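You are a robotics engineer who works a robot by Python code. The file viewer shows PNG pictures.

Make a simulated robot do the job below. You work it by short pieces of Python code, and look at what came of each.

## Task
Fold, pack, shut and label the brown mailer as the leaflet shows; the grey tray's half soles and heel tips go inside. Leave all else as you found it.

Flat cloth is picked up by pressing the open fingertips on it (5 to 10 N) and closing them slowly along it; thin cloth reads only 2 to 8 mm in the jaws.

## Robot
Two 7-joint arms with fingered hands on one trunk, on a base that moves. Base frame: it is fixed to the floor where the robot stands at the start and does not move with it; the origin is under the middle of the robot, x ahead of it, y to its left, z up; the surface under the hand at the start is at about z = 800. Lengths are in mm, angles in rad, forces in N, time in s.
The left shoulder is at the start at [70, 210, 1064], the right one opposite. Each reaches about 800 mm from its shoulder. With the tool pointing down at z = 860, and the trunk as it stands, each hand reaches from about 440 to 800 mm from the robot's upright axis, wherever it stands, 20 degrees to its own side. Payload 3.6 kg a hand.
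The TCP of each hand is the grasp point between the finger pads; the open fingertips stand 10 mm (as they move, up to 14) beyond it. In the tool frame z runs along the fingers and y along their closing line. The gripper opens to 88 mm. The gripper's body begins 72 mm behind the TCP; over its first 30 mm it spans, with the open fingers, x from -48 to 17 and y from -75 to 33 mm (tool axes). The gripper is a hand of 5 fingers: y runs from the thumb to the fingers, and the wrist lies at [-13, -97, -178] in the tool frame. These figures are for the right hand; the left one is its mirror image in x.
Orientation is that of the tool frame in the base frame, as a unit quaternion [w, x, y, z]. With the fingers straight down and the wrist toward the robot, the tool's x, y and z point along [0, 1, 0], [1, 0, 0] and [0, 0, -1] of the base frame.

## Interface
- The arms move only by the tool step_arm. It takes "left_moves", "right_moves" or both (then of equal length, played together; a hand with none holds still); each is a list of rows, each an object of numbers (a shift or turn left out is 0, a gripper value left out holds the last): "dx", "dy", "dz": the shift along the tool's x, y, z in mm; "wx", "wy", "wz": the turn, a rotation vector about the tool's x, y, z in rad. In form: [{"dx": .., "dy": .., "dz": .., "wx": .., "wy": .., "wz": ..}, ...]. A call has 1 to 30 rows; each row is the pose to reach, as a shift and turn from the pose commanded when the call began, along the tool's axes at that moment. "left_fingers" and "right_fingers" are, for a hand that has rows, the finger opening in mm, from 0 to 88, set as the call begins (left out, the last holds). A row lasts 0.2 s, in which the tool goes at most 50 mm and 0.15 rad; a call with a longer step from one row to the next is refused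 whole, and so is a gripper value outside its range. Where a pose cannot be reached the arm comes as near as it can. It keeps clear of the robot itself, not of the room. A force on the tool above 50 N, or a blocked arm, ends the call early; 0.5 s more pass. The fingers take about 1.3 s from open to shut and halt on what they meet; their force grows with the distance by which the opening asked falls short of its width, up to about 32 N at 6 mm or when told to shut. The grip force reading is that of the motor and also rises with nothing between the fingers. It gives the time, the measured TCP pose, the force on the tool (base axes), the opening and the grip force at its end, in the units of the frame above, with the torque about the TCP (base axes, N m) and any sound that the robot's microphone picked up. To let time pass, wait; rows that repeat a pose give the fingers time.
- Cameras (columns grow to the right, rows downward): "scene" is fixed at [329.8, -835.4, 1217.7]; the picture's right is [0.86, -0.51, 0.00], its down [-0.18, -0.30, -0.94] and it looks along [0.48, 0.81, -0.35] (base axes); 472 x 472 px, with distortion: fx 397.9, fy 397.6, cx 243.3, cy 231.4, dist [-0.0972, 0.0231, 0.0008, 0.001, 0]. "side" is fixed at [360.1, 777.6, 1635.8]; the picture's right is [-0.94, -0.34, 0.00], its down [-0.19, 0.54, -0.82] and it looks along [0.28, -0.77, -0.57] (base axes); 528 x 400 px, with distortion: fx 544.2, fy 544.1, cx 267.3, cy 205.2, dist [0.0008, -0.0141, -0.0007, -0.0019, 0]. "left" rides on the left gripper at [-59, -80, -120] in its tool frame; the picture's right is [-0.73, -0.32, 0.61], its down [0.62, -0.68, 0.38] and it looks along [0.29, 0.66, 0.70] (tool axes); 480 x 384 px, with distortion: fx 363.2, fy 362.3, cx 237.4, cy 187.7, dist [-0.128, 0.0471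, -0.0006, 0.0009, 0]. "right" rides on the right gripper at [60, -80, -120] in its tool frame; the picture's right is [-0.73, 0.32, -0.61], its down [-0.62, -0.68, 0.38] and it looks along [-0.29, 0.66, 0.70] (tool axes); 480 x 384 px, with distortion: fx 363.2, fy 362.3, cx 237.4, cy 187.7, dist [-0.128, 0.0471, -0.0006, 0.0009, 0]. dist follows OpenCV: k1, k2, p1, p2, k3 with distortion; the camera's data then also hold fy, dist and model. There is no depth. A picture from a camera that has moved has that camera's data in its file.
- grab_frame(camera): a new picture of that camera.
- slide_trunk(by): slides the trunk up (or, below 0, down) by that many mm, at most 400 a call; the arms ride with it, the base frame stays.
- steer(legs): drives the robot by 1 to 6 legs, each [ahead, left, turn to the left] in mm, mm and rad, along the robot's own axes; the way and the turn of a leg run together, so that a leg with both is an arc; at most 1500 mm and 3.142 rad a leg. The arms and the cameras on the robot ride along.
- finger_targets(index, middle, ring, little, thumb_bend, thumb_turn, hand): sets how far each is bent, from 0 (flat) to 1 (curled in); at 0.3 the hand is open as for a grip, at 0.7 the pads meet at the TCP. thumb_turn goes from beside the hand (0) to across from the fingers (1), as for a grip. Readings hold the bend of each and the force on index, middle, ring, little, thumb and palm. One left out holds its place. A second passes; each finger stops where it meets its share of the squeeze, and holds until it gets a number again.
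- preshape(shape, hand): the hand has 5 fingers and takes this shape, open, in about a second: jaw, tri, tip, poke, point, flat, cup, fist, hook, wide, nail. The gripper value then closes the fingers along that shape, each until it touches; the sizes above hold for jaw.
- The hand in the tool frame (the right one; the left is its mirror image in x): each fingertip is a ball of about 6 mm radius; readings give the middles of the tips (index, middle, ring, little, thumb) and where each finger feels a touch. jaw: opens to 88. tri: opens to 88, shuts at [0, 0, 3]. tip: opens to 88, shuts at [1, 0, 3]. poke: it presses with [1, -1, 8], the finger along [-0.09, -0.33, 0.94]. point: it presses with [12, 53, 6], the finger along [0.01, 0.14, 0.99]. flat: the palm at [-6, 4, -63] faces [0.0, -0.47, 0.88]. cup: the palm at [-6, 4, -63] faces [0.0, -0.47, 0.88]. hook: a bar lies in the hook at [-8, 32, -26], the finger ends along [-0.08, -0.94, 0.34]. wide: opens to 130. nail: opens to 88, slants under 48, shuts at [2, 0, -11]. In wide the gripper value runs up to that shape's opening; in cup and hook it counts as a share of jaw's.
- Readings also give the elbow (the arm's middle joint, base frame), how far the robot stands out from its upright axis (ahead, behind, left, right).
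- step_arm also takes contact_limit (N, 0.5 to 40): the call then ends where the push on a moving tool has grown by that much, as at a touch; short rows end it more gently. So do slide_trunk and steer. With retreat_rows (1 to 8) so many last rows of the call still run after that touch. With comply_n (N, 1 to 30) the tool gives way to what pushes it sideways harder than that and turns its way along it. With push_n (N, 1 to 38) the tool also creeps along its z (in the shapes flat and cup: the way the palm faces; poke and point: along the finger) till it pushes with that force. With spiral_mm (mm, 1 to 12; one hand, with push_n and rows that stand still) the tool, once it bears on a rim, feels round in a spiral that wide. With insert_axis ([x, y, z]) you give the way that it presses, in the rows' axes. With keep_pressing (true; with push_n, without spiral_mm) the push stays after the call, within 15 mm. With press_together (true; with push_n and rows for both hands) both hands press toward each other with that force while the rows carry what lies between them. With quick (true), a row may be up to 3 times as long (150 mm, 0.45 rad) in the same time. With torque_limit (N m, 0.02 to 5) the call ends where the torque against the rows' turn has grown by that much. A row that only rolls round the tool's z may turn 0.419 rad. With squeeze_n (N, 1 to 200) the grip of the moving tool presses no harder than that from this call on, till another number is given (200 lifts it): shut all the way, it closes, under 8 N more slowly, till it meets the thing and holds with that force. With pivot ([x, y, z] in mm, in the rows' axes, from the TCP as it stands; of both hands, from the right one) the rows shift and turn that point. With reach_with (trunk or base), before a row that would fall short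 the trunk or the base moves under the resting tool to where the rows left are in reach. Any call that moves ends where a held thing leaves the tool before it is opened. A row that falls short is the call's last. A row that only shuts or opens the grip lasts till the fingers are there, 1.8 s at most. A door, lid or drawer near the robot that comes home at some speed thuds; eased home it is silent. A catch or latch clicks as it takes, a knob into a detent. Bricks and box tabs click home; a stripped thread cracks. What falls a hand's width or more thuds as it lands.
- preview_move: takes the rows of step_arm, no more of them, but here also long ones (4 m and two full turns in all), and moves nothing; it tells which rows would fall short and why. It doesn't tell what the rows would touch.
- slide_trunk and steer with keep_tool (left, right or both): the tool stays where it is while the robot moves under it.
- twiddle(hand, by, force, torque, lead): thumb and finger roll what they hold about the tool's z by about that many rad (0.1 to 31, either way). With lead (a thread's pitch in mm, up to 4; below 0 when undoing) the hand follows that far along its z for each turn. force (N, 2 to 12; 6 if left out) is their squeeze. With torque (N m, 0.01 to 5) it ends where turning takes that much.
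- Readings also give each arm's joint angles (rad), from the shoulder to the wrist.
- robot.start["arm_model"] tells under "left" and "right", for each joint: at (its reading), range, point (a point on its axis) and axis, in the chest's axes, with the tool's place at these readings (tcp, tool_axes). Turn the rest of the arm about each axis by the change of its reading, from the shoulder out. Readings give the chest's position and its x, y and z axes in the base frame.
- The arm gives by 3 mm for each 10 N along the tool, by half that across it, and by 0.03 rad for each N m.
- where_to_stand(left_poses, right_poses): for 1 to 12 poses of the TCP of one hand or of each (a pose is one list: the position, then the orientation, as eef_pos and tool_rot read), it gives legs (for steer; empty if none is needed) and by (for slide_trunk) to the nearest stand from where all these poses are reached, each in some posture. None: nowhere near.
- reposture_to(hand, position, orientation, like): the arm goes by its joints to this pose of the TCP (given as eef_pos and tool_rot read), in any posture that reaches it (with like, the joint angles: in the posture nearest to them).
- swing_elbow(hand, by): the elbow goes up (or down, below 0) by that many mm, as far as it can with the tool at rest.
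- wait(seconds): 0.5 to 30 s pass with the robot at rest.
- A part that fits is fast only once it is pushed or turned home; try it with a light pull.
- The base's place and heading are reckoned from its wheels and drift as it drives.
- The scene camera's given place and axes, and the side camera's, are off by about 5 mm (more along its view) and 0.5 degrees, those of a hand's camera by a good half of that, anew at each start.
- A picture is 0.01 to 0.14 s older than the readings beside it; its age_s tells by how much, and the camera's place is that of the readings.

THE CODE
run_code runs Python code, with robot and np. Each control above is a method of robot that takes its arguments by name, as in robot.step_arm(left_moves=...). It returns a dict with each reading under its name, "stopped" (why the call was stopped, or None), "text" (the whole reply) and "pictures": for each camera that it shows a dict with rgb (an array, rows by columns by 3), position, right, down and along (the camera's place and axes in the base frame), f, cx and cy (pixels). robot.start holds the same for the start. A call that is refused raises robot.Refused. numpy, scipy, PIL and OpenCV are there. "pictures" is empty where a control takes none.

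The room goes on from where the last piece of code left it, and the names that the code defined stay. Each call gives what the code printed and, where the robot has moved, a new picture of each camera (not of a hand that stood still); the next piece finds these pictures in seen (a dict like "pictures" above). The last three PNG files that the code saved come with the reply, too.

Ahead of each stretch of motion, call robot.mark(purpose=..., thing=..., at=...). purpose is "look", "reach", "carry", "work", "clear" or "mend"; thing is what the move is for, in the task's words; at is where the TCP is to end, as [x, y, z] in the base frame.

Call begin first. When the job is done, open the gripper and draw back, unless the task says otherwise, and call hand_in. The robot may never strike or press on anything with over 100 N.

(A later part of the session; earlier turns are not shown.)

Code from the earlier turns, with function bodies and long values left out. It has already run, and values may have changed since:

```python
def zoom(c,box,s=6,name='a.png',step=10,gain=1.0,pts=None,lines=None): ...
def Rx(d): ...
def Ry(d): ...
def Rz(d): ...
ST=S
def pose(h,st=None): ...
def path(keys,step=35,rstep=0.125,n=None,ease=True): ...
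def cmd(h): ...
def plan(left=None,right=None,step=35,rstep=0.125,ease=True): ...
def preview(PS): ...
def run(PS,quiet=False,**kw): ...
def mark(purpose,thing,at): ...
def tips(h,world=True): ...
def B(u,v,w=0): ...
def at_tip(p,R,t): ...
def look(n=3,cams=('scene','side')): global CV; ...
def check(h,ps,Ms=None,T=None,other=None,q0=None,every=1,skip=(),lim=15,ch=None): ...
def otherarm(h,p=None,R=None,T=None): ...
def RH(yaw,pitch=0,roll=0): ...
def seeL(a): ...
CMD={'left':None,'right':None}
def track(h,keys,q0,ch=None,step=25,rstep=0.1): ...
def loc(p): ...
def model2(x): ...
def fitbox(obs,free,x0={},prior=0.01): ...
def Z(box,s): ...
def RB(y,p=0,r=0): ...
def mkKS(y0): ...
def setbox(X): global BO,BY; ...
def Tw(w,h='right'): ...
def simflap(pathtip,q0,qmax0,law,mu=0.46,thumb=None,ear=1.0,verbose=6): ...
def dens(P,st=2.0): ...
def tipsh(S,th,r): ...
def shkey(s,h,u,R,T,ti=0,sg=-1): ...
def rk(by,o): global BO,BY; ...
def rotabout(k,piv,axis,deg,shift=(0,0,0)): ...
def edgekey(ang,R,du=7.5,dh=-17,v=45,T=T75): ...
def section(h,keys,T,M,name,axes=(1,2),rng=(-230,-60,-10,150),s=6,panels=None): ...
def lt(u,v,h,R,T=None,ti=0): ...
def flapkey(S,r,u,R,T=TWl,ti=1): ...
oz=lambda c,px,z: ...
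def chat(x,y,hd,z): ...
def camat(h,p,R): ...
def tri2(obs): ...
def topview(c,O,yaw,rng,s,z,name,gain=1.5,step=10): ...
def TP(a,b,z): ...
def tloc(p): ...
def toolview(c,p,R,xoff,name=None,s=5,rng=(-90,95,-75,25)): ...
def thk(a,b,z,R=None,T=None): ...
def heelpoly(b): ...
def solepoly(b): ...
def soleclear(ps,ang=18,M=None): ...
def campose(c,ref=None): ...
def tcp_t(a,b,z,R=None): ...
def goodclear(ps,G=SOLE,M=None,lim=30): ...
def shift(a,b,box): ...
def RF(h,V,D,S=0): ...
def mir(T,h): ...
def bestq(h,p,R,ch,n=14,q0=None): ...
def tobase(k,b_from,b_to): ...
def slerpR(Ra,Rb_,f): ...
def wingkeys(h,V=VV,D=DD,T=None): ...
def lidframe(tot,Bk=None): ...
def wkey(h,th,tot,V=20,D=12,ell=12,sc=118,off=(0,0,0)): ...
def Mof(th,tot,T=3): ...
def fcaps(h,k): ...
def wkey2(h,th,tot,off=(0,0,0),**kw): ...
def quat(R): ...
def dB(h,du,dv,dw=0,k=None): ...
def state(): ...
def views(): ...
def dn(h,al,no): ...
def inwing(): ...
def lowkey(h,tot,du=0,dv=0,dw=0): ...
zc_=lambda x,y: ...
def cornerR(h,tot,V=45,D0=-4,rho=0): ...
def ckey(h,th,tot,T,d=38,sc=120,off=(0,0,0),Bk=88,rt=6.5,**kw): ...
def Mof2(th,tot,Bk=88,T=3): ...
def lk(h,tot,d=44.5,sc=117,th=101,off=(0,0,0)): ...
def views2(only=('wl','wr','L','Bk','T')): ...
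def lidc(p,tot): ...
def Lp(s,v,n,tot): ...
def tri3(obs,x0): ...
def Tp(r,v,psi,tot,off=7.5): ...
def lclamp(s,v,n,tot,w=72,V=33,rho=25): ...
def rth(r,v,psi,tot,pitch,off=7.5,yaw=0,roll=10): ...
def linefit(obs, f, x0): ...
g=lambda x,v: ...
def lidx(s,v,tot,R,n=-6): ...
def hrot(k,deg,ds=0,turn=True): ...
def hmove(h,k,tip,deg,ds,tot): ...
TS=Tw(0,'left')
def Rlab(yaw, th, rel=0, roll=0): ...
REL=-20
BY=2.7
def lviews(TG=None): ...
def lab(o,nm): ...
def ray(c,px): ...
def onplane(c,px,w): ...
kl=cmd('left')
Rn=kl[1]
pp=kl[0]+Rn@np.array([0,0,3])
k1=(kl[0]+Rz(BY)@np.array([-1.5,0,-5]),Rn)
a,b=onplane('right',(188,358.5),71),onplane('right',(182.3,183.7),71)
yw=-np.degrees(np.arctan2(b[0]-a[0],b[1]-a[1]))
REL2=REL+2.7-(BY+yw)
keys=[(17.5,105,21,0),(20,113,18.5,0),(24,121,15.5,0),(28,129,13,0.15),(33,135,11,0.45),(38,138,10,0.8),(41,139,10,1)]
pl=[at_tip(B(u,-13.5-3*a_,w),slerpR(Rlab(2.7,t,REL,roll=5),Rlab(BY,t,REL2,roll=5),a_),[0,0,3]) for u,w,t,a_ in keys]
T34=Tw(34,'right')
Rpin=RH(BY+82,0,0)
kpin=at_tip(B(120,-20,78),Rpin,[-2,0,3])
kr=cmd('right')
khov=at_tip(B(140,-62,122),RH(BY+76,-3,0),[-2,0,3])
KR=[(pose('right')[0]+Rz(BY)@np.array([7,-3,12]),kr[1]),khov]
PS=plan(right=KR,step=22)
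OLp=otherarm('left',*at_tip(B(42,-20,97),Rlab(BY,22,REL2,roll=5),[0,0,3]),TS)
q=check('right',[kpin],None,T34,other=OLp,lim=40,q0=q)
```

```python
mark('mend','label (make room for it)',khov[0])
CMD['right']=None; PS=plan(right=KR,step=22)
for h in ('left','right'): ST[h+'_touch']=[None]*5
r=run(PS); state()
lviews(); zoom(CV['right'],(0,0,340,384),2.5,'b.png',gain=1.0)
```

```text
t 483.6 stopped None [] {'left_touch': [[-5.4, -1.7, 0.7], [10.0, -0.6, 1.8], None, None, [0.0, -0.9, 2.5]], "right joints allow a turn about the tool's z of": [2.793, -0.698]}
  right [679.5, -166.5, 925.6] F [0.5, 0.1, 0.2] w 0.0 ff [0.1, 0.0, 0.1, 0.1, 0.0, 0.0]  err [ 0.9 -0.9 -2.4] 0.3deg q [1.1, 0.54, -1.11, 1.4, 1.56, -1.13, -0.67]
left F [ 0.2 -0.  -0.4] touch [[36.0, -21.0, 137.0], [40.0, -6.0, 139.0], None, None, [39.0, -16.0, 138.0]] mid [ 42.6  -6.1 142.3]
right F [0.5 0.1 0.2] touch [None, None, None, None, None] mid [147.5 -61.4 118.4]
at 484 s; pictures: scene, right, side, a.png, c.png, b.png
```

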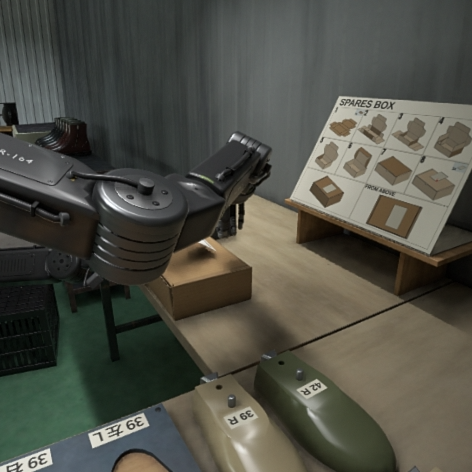

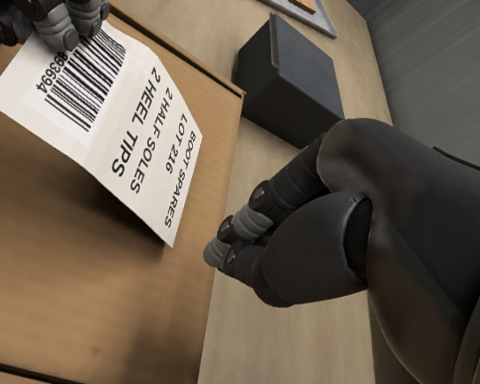

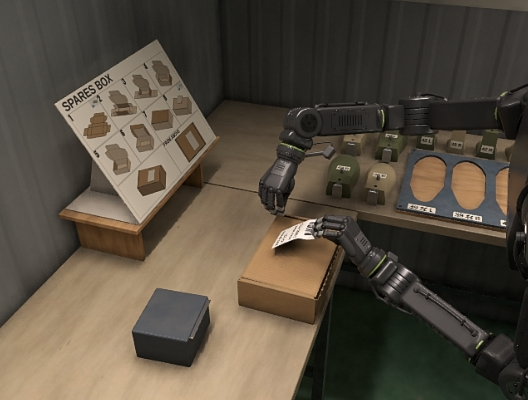

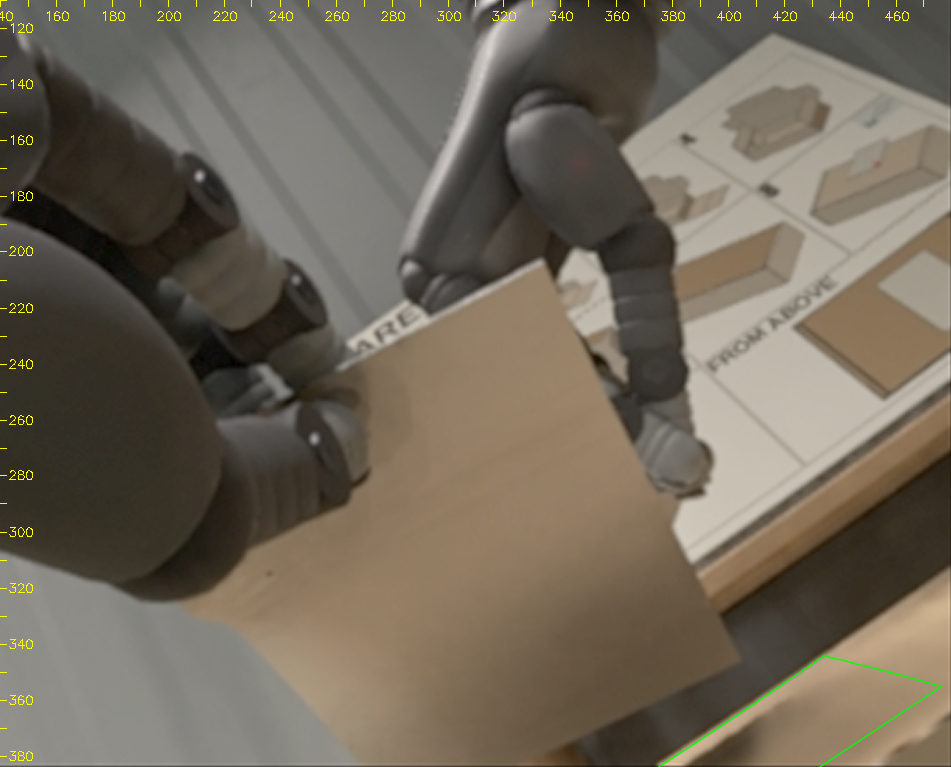

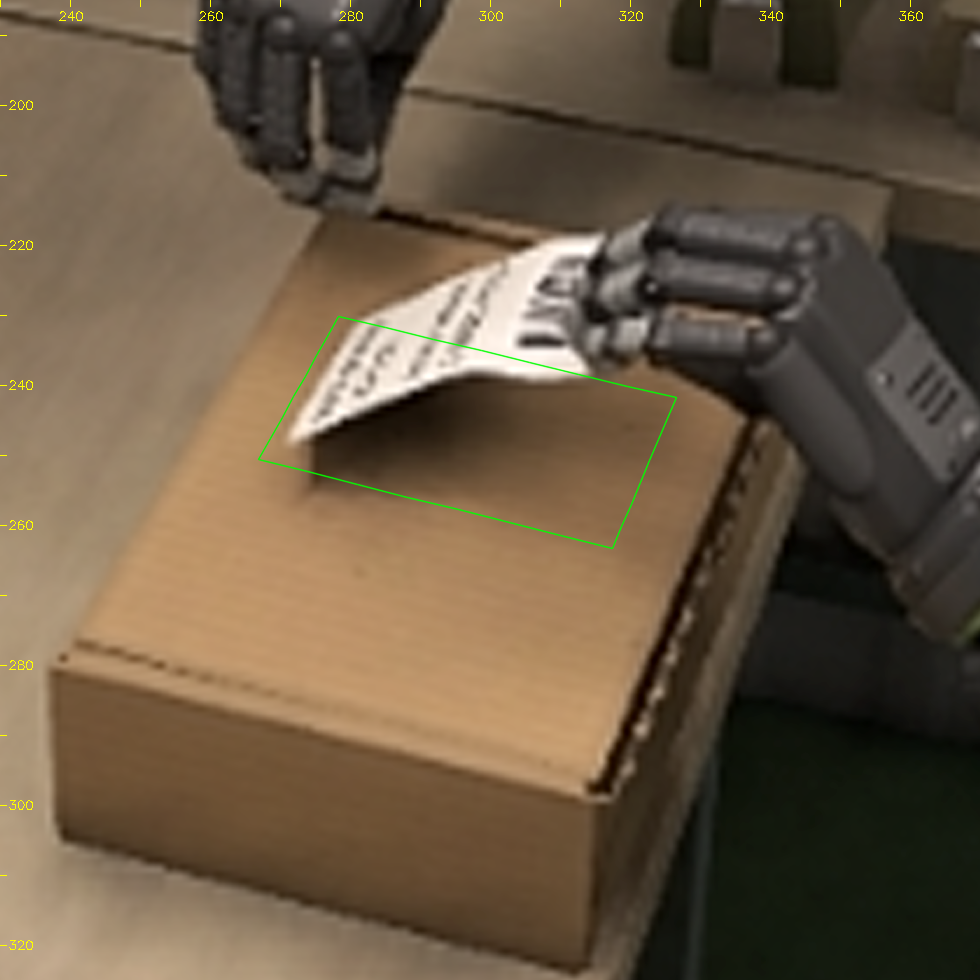

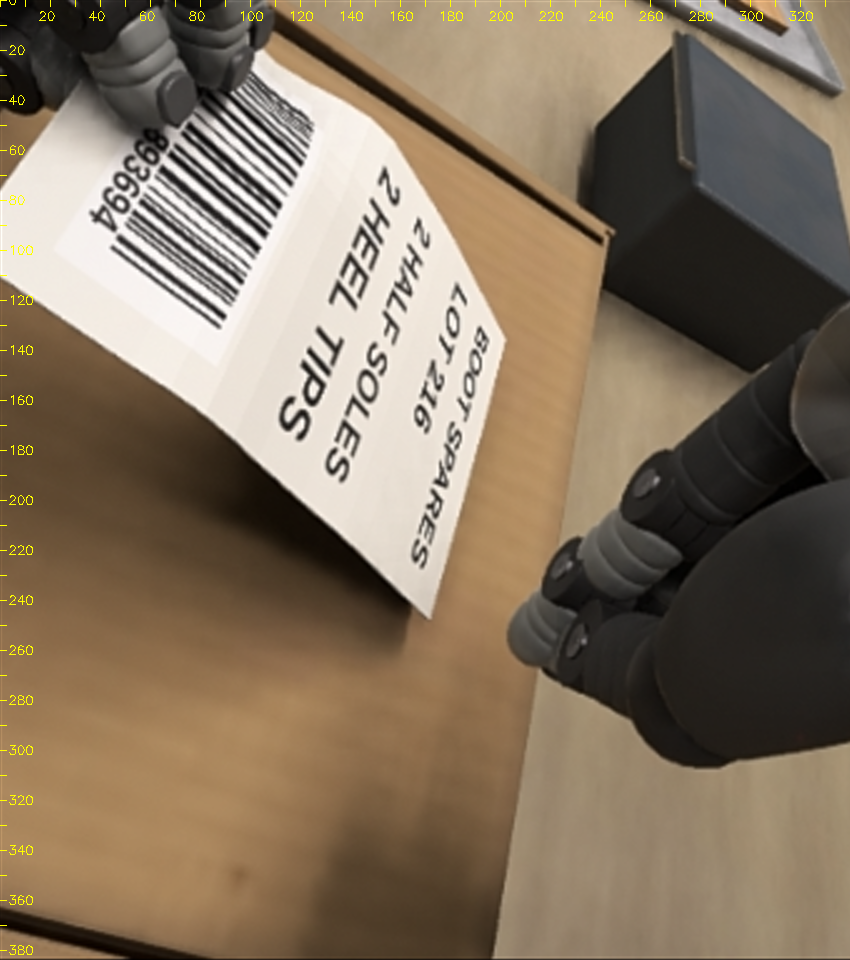

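```python
obs=[('scene','F',2,(169.5,287)),('scene','F',3,(174.5,320)),('scene','Bk',3,(250.5,298.5)),('scene','Bk',2,(251.3,266.7)),('side','Bk',0,(238.5,305)),('side','Bk',1,(237.3,280)),('side','F',0,(314,324.3)),('side','F',1,(317.3,299)),('right','Bk',1,(244.5,93.5))]
X=fitbox(obs,['x','y','yaw','F'],prior=0.05)
print('back edge',[onplane('right',px,71.8) for px in ((240,110),(222,230),(197,383))],'right gap',[onplane('right',px,70) for px in ((0,366),(70,382))],'left gap',[onplane('right',px,70) for px in ((120,19),(238,95))])
FR=lab([('right',(171.7,247.3)),('left',(404.3,345.3)),('side',(282,230))],'FR')
FL=lab([('right',(202,136)),('side',(271,248.5))],'FL')
NR=lab([('left',(333.5,202.5)),('right',(-14,100))],'NR')
print(np.linalg.norm(FL-FR),loc(pose('left')[0]+pose('left')[1]@np.array([0,0,3])).round(1))
# FL from right ray and 77 mm width
o,d=ray(CV['right'],(202,136)); ts=np.linspace(150,400,2501); Q=o+ts[:,None]*d; i=np.argmin(abs(np.linalg.norm(Q-FR,axis=1)-76.5)+(ts<np.linalg.norm(FR-o))*99); print(loc(Q[i]).round(1))
# far edge direction from left cam line
o,d=ray(CV['left'],(325,381)); e=(FL-FR); A=np.c_[d,-e]; s=np.linalg.lstsq(A,FR-o,rcond=None)[0]; print('miss',(o+s[0]*d-FR-s[1]*e).round(1),s[1])
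```

```text
{'x': 540.7, 'y': -104.5, 'yaw': 0.2, 'F': 85.7}
[[0.0, -0.8], [0.0, -1.2], [-0.4, -1.6], [-0.4, -1.1], [0.6, -1.4], [0.4, -1.1], [-0.7, -1.4], [0.3, -0.1], [-0.1, -0.2]]
back edge [array([162.4,  97.7,  71.8]), array([163.7, -15.7,  71.8]), array([ 163.2, -105.2,   71.8])] right gap [array([  75.5, -117.3,   70. ]), array([ 103.2, -117. ,   70. ])] left gap [array([ 49.6, 109.9,  70. ]), array([159.1, 116. ,  70. ])]
FR [129.6 -44.9  79.6] [-0.2 -0.5  0.5 -0.6 -1.8  1.5]
FL [127.1  29.2  89.2] [-0.2 -0.1 -0.7 -0.4]
NR [ 33.2 -55.7 136.1] [ 1.4  0.   0.4 -1. ]
74.75089486893859 [ 39.8 -15.9 138.5]
[128.1  31.1  87.4]
miss [ 0.  -0.1  0.7] 0.669853709162636
at 484 s; pictures: none, as the robot has not moved
```

```python
setbox(X); Rc=cmd('left')[1]; Rfix=Rz(BY)@Rz(-2)@Rx(-6.5)@Rz(-BY)@Rc
def Rpit(t): return Rz(BY)@Ry(t-10)@Rz(-BY)@Rfix
off=np.array([1.2,-0.4,0.3])
keys=[(42,-16.5,139,0.3),(46,-17.5,138,0.7),(49.5,-18.3,135,1),(50.2,-18.5,132,1)]
pl=[at_tip(B(u,v,w)+off,slerpR(Rc,Rfix,a),[0,0,3]) for u,v,w,a in keys]
mark('carry','label',pl[-1][0]); ST['left_touch']=[None]*5
r=run({'left':pl}); import time; time.sleep(1.5); lviews(); zoom(CV['right'],(0,0,340,384),2.5,'b.png',gain=1.0)
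print(loc(pose('left')[0]+pose('left')[1]@np.array([0,0,3])).round(1))
```

```text
t 484.8 stopped None [] {'left_touch': [[-4.6, -1.3, 1.5], [9.4, -0.8, 0.9], None, None, [0.4, -1.4, 1.4]], "left joints allow a turn about the tool's z of": [4.014, -0.349]}
  left [589.0, -121.8, 936.2] F [-0.1, 0.5, -0.2] w 4.2 ff [2.8, 1.5, 0.0, 0.0, 4.0, 0.0]  err [-0.3  0.7  0.4] 0.1deg q [-0.14, 0.01, -0.6, 1.75, 0.63, 0.57, -0.75]
[ 51.1 -18.2 132.7]
at 485 s; pictures: scene, left, side, a.png, c.png, b.png
```

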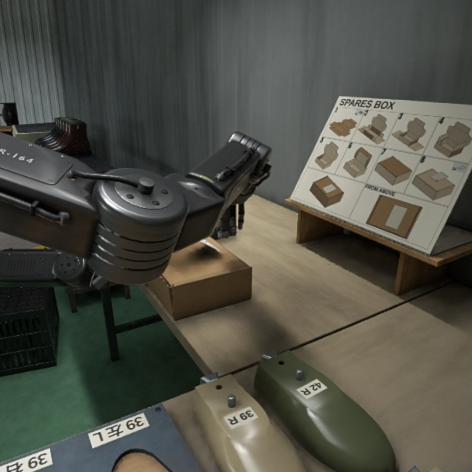

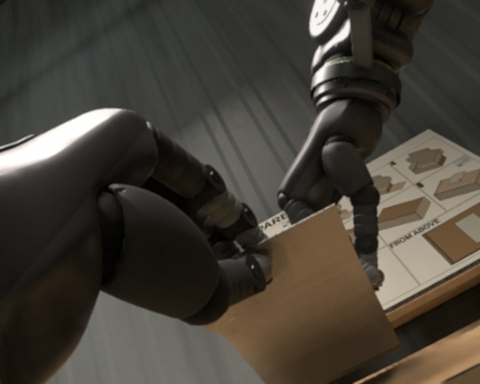

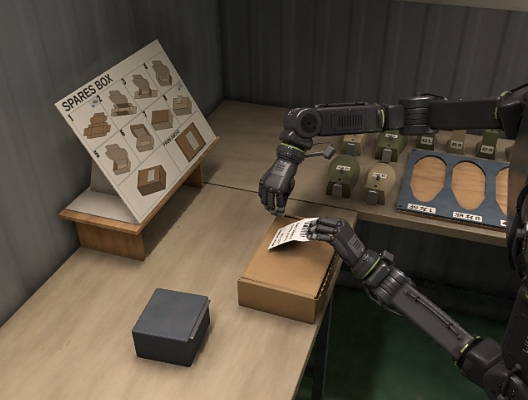

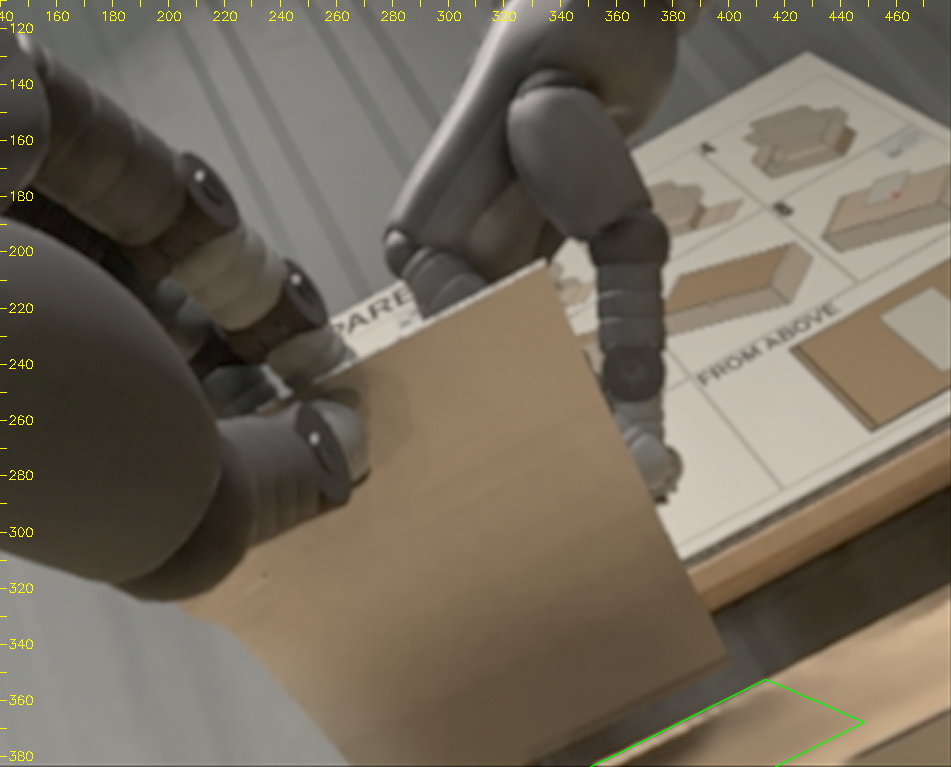

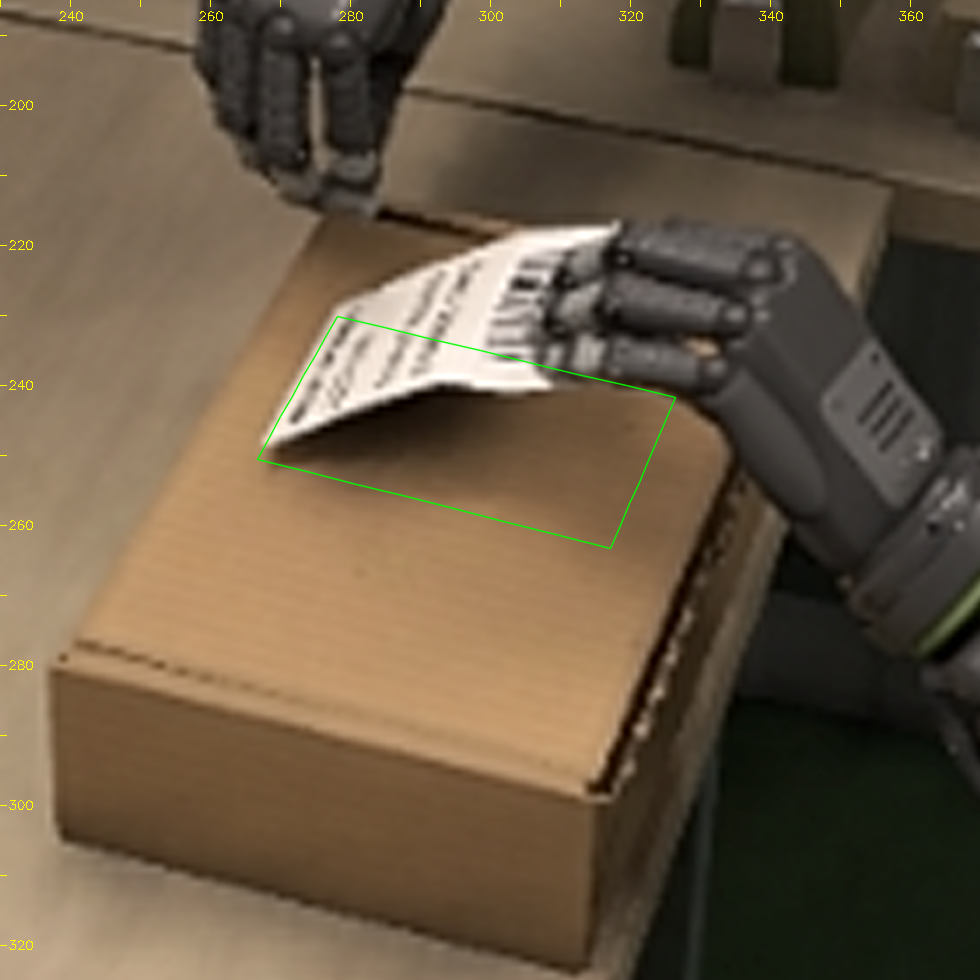

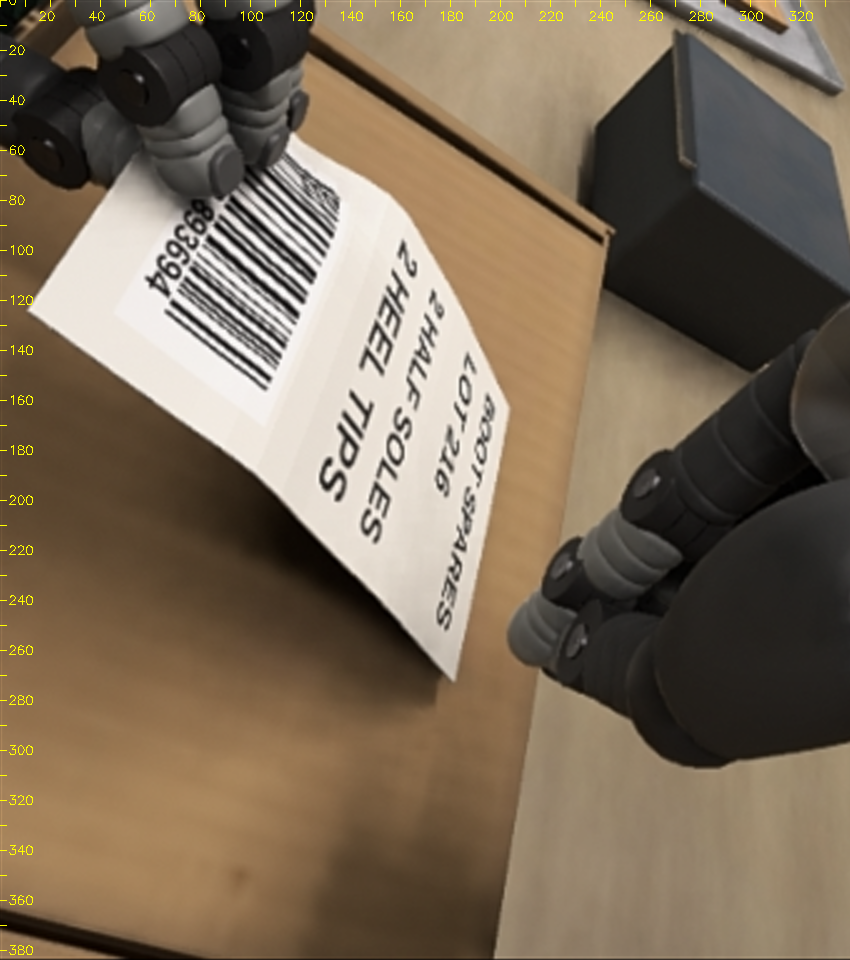

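```python
FR=lab([('right',(182,272.5)),('left',(401,345.5)),('side',(278,228.5))],'FR')
FL=lab([('right',(204,163)),('side',(267,249.5))],'FL')
NR=lab([('left',(334.5,202.5)),('right',(11,123.7))],'NR')
c=(loc(FR)+loc(FL))/2; print(c.round(1))
du,dv=138.8-c[0],-20-c[1]; print(du,dv)
if abs(du)<4 and abs(dv)<4:
    keys=[(50.7,130,10),(50,125.5,10.5),(46.7,119,12),(43.5,112.5,14.5),(41,106.5,17),(39.5,101.5,19.5),(38.7,98.3,21.3),(38.5,97,22)]
    pl=[at_tip(B(u+du+0.6,-18.4+dv,w),Rpit(t),[0,0,3]) for u,w,t in keys]
    kr=cmd('right'); kpr=at_tip(B(119,-20,91),Rpin,[-2,0,3])
    pr=path([kr,at_tip(B(131,-42,113),slerpR(kr[1],Rpin,0.6),[-2,0,3]),kpr],35,0.125,len(pl))
    check('right',pr[-1:],None,T34,other=otherarm('left',*pl[-1],TS),lim=40)
    mark('carry','label (lay it on the lid)',pl[-1][0])
    for h in ('left','right'): ST[h+'_touch']=[None]*5
    r=run({'left':pl,'right':pr},right_fingers=34); lviews(); zoom(CV['right'],(0,0,340,384),2.5,'b.png',gain=1.0)
    print(loc(pose('left')[0]+pose('left')[1]@np.array([0,0,3])).round(1),[loc(p).round(1).tolist() for p in tips('right')])
```

```text
FR [139.3 -55.   77.2] [-0.1 -0.1  0.1 -0.2 -0.6  0.4]
FL [138.2  21.4  76.9] [-0.2 -0.  -0.5 -0.3]
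NR [ 42.1 -58.  134. ] [ 0.3  0.   0.1 -0.2]
[138.7 -16.8  77. ]
0.05484723100360611 -3.2083424230721818
0 [ 658. -124.  897.] ik 0/0 m0.29 j6 [(13.6, 'L', 'f0_5'), (24.8, 'Bk', 'f2_5')]
t 487.0 stopped None [] {'left_touch': [[-4.9, -1.1, 0.3], [9.2, -1.3, 1.7], None, None, [0.0, -1.5, 2.2]], "left joints allow a turn about the tool's z of": [4.189, -0.175], "right joints allow a turn about the tool's z of": [2.793, -0.698]}
  left [576.6, -124.5, 900.4] F [0.5, -0.3, 0.0] w 4.2 ff [2.8, 1.5, 0.0, 0.0, 3.9, 0.0]  err [-0.6  0.7 -0.7] 0.2deg q [-0.24, -0.04, -0.56, 1.82, 0.83, 0.42, -0.96]
  right [659.9, -124.3, 893.0] F [0.6, -0.2, 0.3] w 33.0 ff [0.0, 0.0, 0.0, 0.0, 0.1, 0.0]  err [ 2.1 -0.5 -4. ] 0.5deg q [1.09, 0.44, -1.17, 1.37, 1.5, -1.14, -0.7]
[ 38.6 -20.9  96.3] [[117.0, 3.3, 86.6], [131.4, 1.4, 86.1], [145.2, -0.2, 89.5], [158.6, 0.1, 99.6], [116.6, -44.0, 87.1]]
at 487 s; pictures: scene, right, left, side, a.png, c.png, b.png
```

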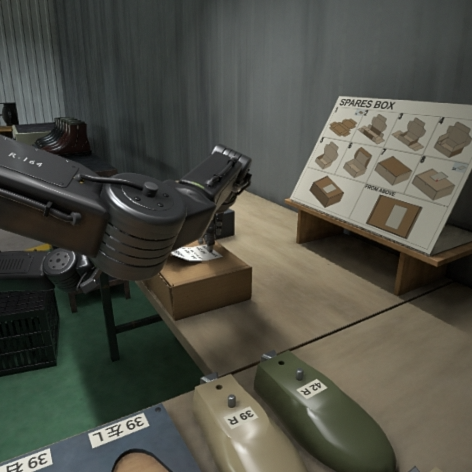

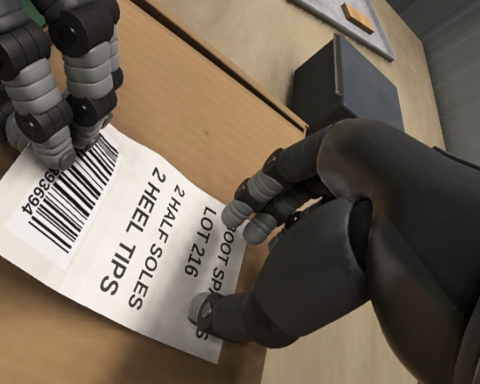

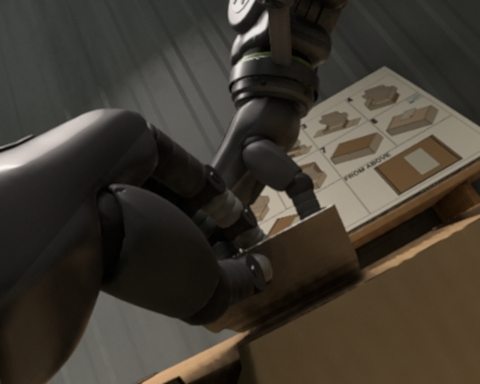

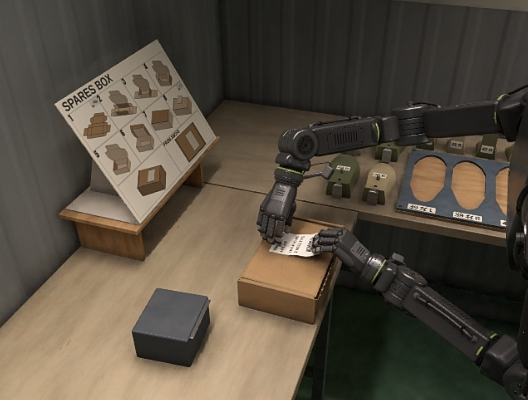

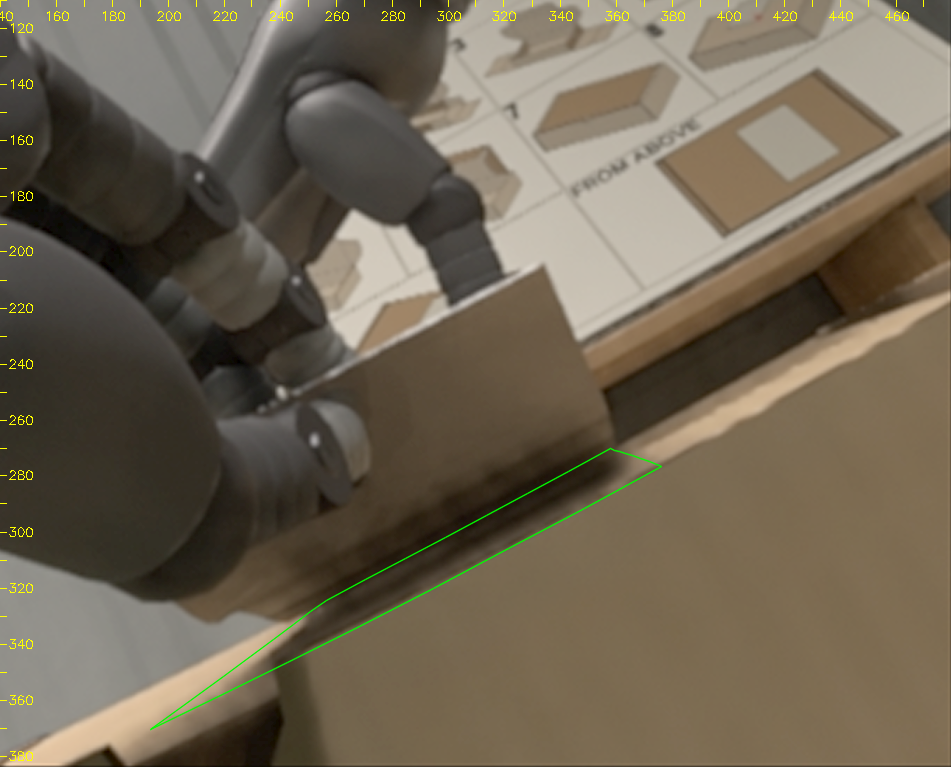

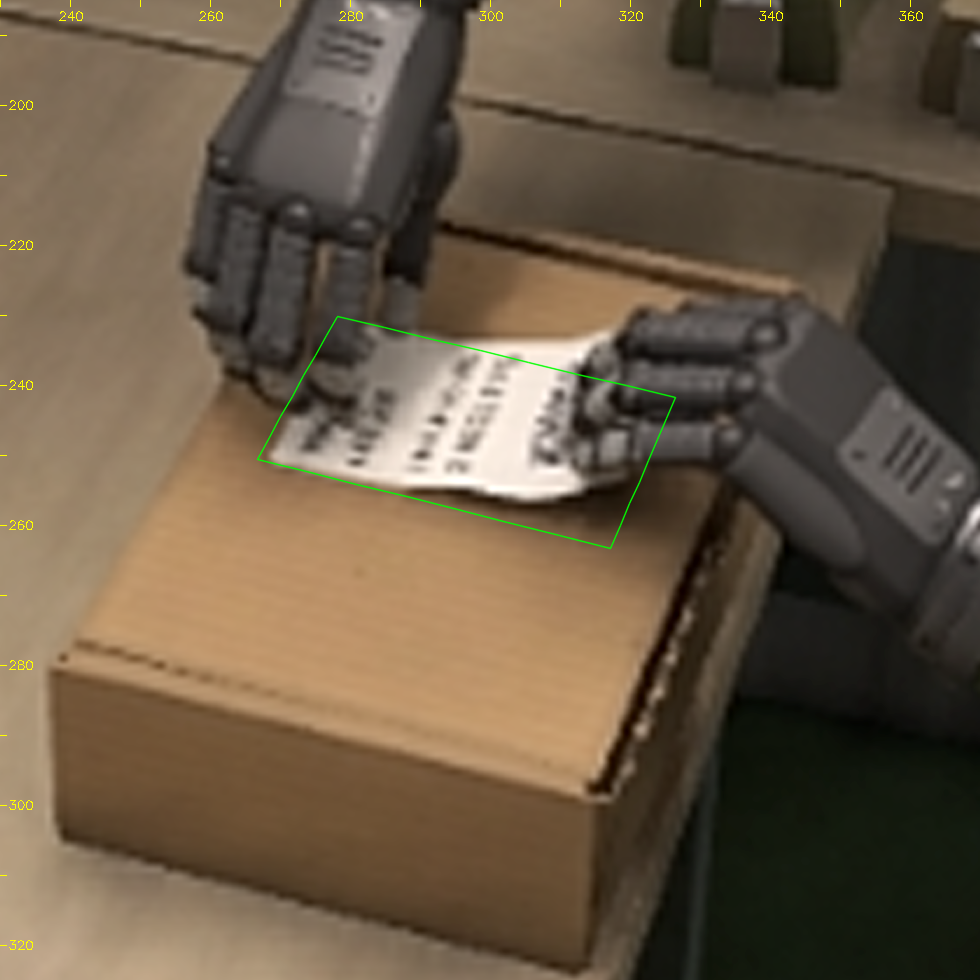

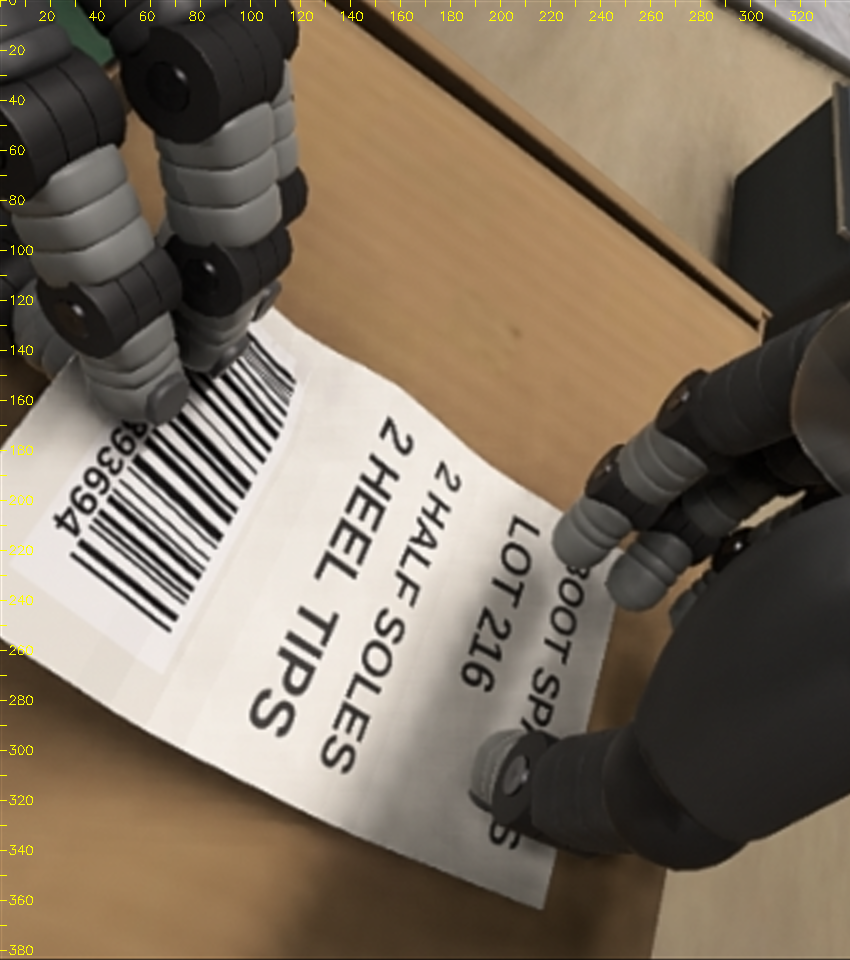

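```python
print(onplane('right',(217,363.5),71.5),onplane('right',(236,283),71.5),onplane('right',(245,245),71.5),onplane('right',(200,187),72),onplane('side',(268.3,250.3),71.5))
print('back edge',[onplane('right',px,71.8) for px in ((305,135),(261,380))])
```

```text
[137.  -58.9  71.5] [136.2 -20.7  71.5] [135.9   0.8  71.5] [101.2  16.2  72. ] [135.5  17.4  71.5]
back edge [array([162.6, 108.4,  71.8]), array([162.1, -58.4,  71.8])]
at 487 s; pictures: none, as the robot has not moved
```

```python
kr=cmd('right'); k1=(kr[0]+Rz(BY)@np.array([-4.5,-0.5,-5]),kr[1])
ps=[(kr[0]+(k1[0]-kr[0])*0.6,kr[1])]+[k1]*7
mark('work','label (press it on the lid)',B(114,-20,81))
for h in ('left','right'): ST[h+'_touch']=[None]*5
r=run({'right':ps},push_n=12,keep_pressing=True,squeeze_n=200); state()
print([loc(p).round(1).tolist() for p in tips('right')])
lviews(); zoom(CV['right'],(0,0,340,384),2.5,'b.png',gain=1.0)
```

```text
t 489.2 stopped None [] {'left_mean force': [0.59, -0.07, -0.34], 'left_touch': [[-5.3, -0.8, 2.1], [8.8, -1.1, 2.1], None, None, [-0.6, -1.0, 1.1]], 'right_mean force': [1.39, 0.0, 12.51], 'right_still pressing with': 12, 'right_touch': [[7.6, 23.4, 9.6], [-11.0, 21.2, 8.6], None, None, [2.4, -26.0, 10.2]], "right joints allow a turn about the tool's z of": [2.793, -0.698]}
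  right [656.4, -125.5, 881.6] F [0.3, 1.0, 12.6] w 34.6 ff [0.4, 10.1, 0.1, 0.0, 2.1, 0.1]  q [1.06, 0.44, -1.17, 1.38, 1.49, -1.11, -0.71]
left F [-0.3 -0.6 -0.7] touch [[36.0, -26.0, 96.0], [39.0, -12.0, 94.0], None, None, [36.0, -21.0, 95.0]] mid [ 40.4 -11.8  97.1]
right F [ 0.3  1.  12.6] touch [[111.0, 3.0, 69.0], [129.0, -2.0, 70.0], None, None, [110.0, -47.0, 68.0]] mid [127.9  -0.7  76. ]
[[113.5, 2.2, 75.5], [127.9, -0.7, 76.0], [141.7, -1.4, 78.5], [155.0, -1.2, 88.7], [112.2, -44.9, 76.5]]
at 489 s; pictures: scene, right, side, a.png, c.png, b.png
```

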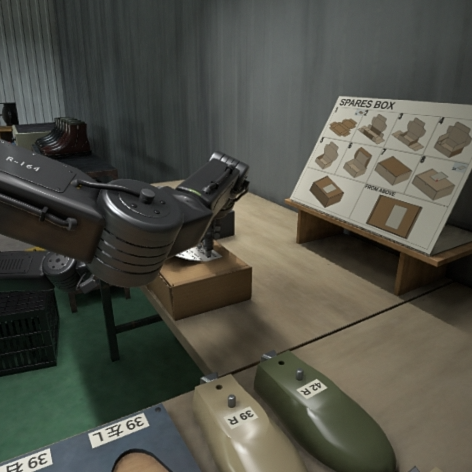

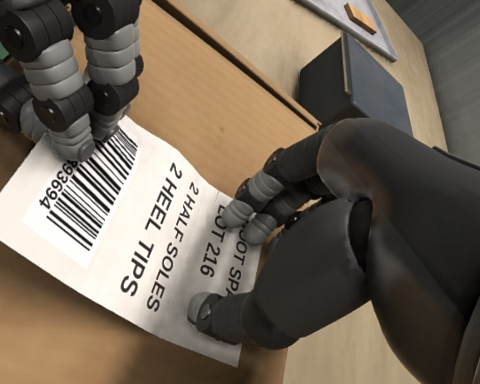

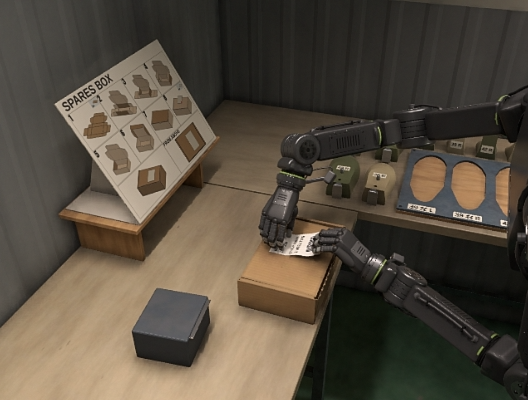

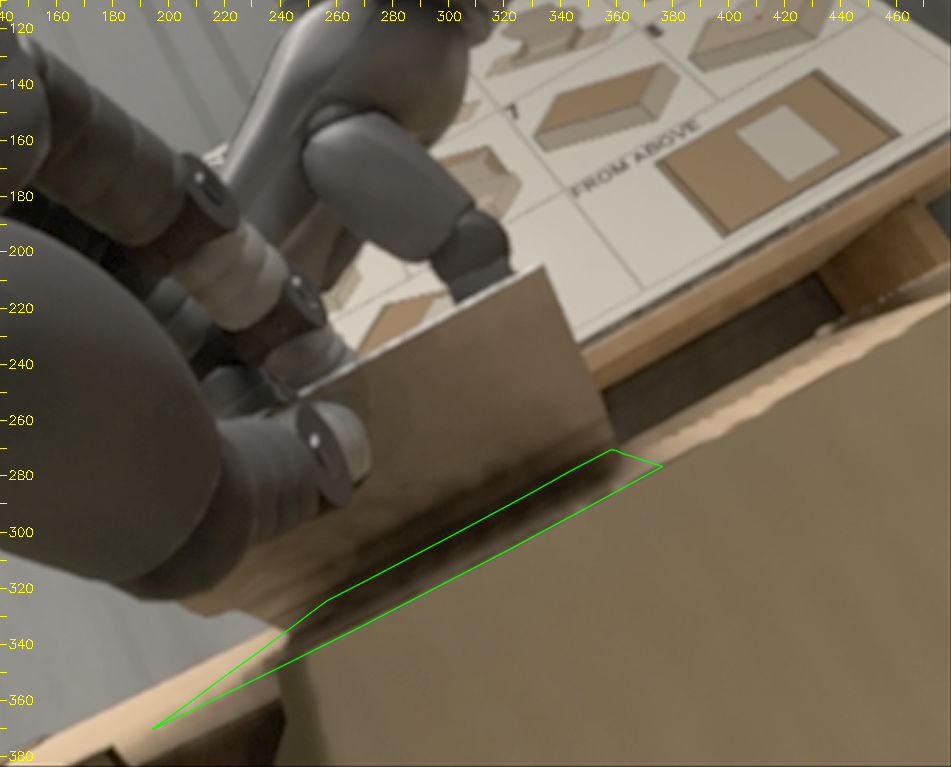

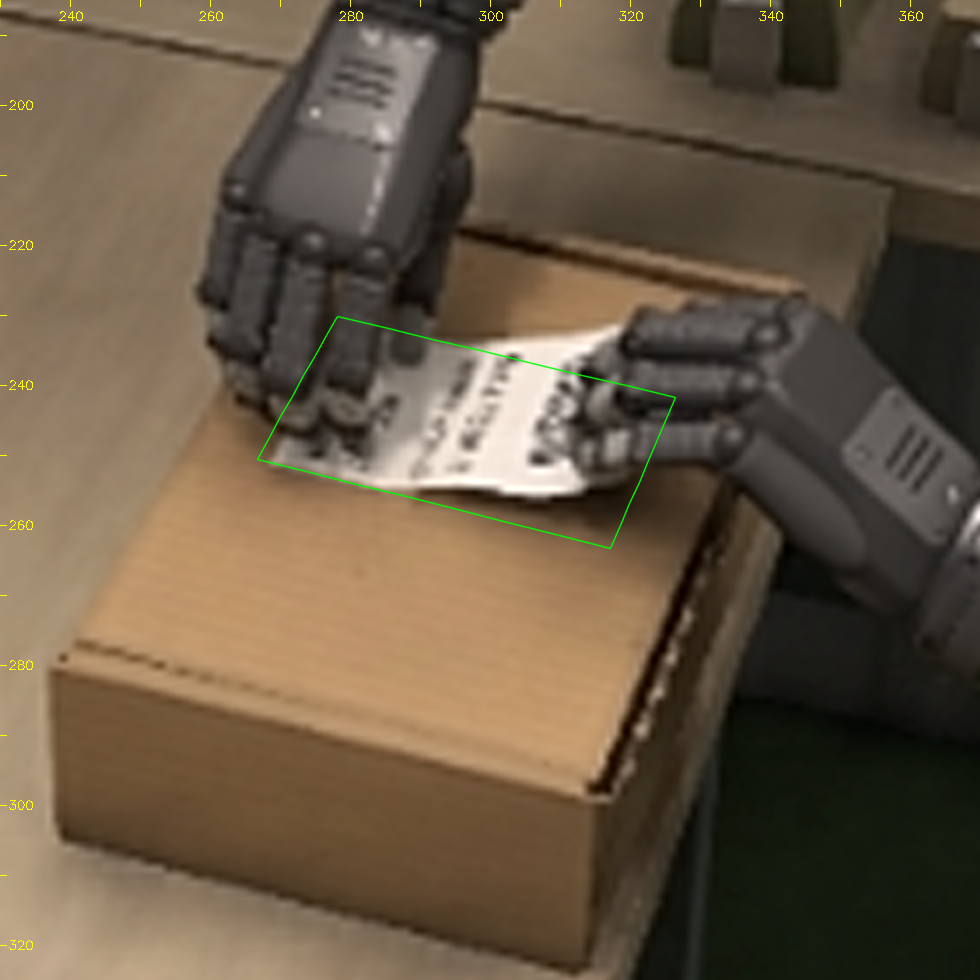

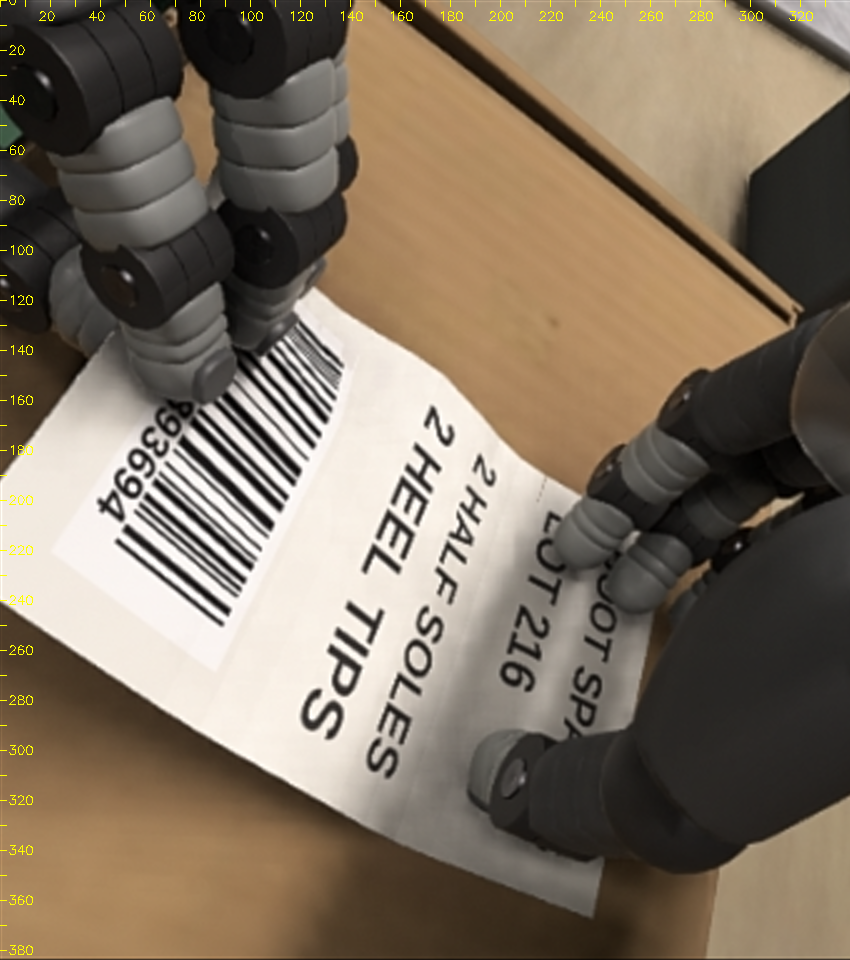

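```python
kl=cmd('left')
pl=[(kl[0]+Rz(BY)@np.array([a,0,b]),kl[1]) for a,b in ((1.5,7),(2.5,11),(2.5,12))]
mark('clear','label (let go of it)',kl[0]+Rz(BY)@np.array([-28,0,16]))
for h in ('left','right'): ST[h+'_touch']=[None]*5
r=run({'left':pl},left_fingers=30); state(); print(ST['right_finger forces'],[loc(p).round(1).tolist() for p in tips('left')])
look(3,('left','right')); VW4=dict(CV)
kl=cmd('left')
pl=[(kl[0]+Rz(BY)@np.array([-a,0,0.12*a]),kl[1]) for a in (2,5,8,11,14,17,20)]
for h in ('left','right'): ST[h+'_touch']=[None]*5
r=run({'left':pl},contact_limit=6); state(); print(ST['right_finger forces'],[loc(p).round(1).tolist() for p in tips('left')])
lviews(); zoom(CV['right'],(0,0,340,384),2.5,'b.png',gain=1.0)
```

```text
t 491.4 stopped None [] {'right_still pressing with': 12, 'right_touch': [None, [-10.8, 20.9, 10.0], None, None, [3.6, -25.7, 9.7]], "left joints allow a turn about the tool's z of": [4.189, -0.175]}
  left [579.6, -126.5, 911.9] F [0.0, 1.2, 0.0] w 31.3 ff [0.0, 0.0, 0.0, 0.0, 0.3, 0.1]  err [-0.1 -1.3 -1.2] 0.3deg q [-0.22, -0.03, -0.58, 1.84, 0.96, 0.41, -1.07]
left F [0.  1.2 0. ] touch [None, None, None, None, None] mid [ 51.5 -13.8 126.2]
right F [ 0.2 -0.9 12.9] touch [None, [129.0, -2.0, 69.0], None, None, [108.0, -47.0, 69.0]] mid [127.5  -0.2  76.3]
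[0.0, 6.4, 0.0, 0.1, 6.9, 0.0] [[47.4, -26.7, 126.7], [51.5, -13.8, 126.2], [51.0, 0.2, 125.9], [45.6, 16.1, 130.3], [31.7, -23.3, 84.3]]
t 493.4 stopped None [] {'right_still pressing with': 12, 'right_touch': [[8.7, 16.7, 8.9], [-10.3, 20.0, 8.3], None, None, None], "left joints allow a turn about the tool's z of": [4.189, -0.349]}
  left [559.6, -125.8, 914.4] F [-0.7, -0.8, -0.5] w 29.2 ff [0.1, 0.0, 0.0, 0.0, 0.0, 0.0]  err [-0.1 -0.5 -1.1] 0.1deg q [-0.28, -0.02, -0.6, 1.9, 0.94, 0.42, -1.08]
left F [-0.7 -0.8 -0.5] touch [None, None, None, None, None] mid [ 31.5 -13.  128.7]
right F [0.2 3.  9.2] touch [[107.0, -2.0, 70.0], [126.0, -1.0, 70.0], None, None, None] mid [125.8   0.5  75.7]
[3.0, 7.1, 0.0, 0.1, 0.0, 0.1] [[27.4, -25.9, 129.1], [31.5, -13.0, 128.7], [31.0, 1.0, 128.3], [25.6, 16.9, 132.7], [14.0, -23.3, 90.8]]
at 493 s; pictures: scene, right, left, side, a.png, c.png, b.png
```

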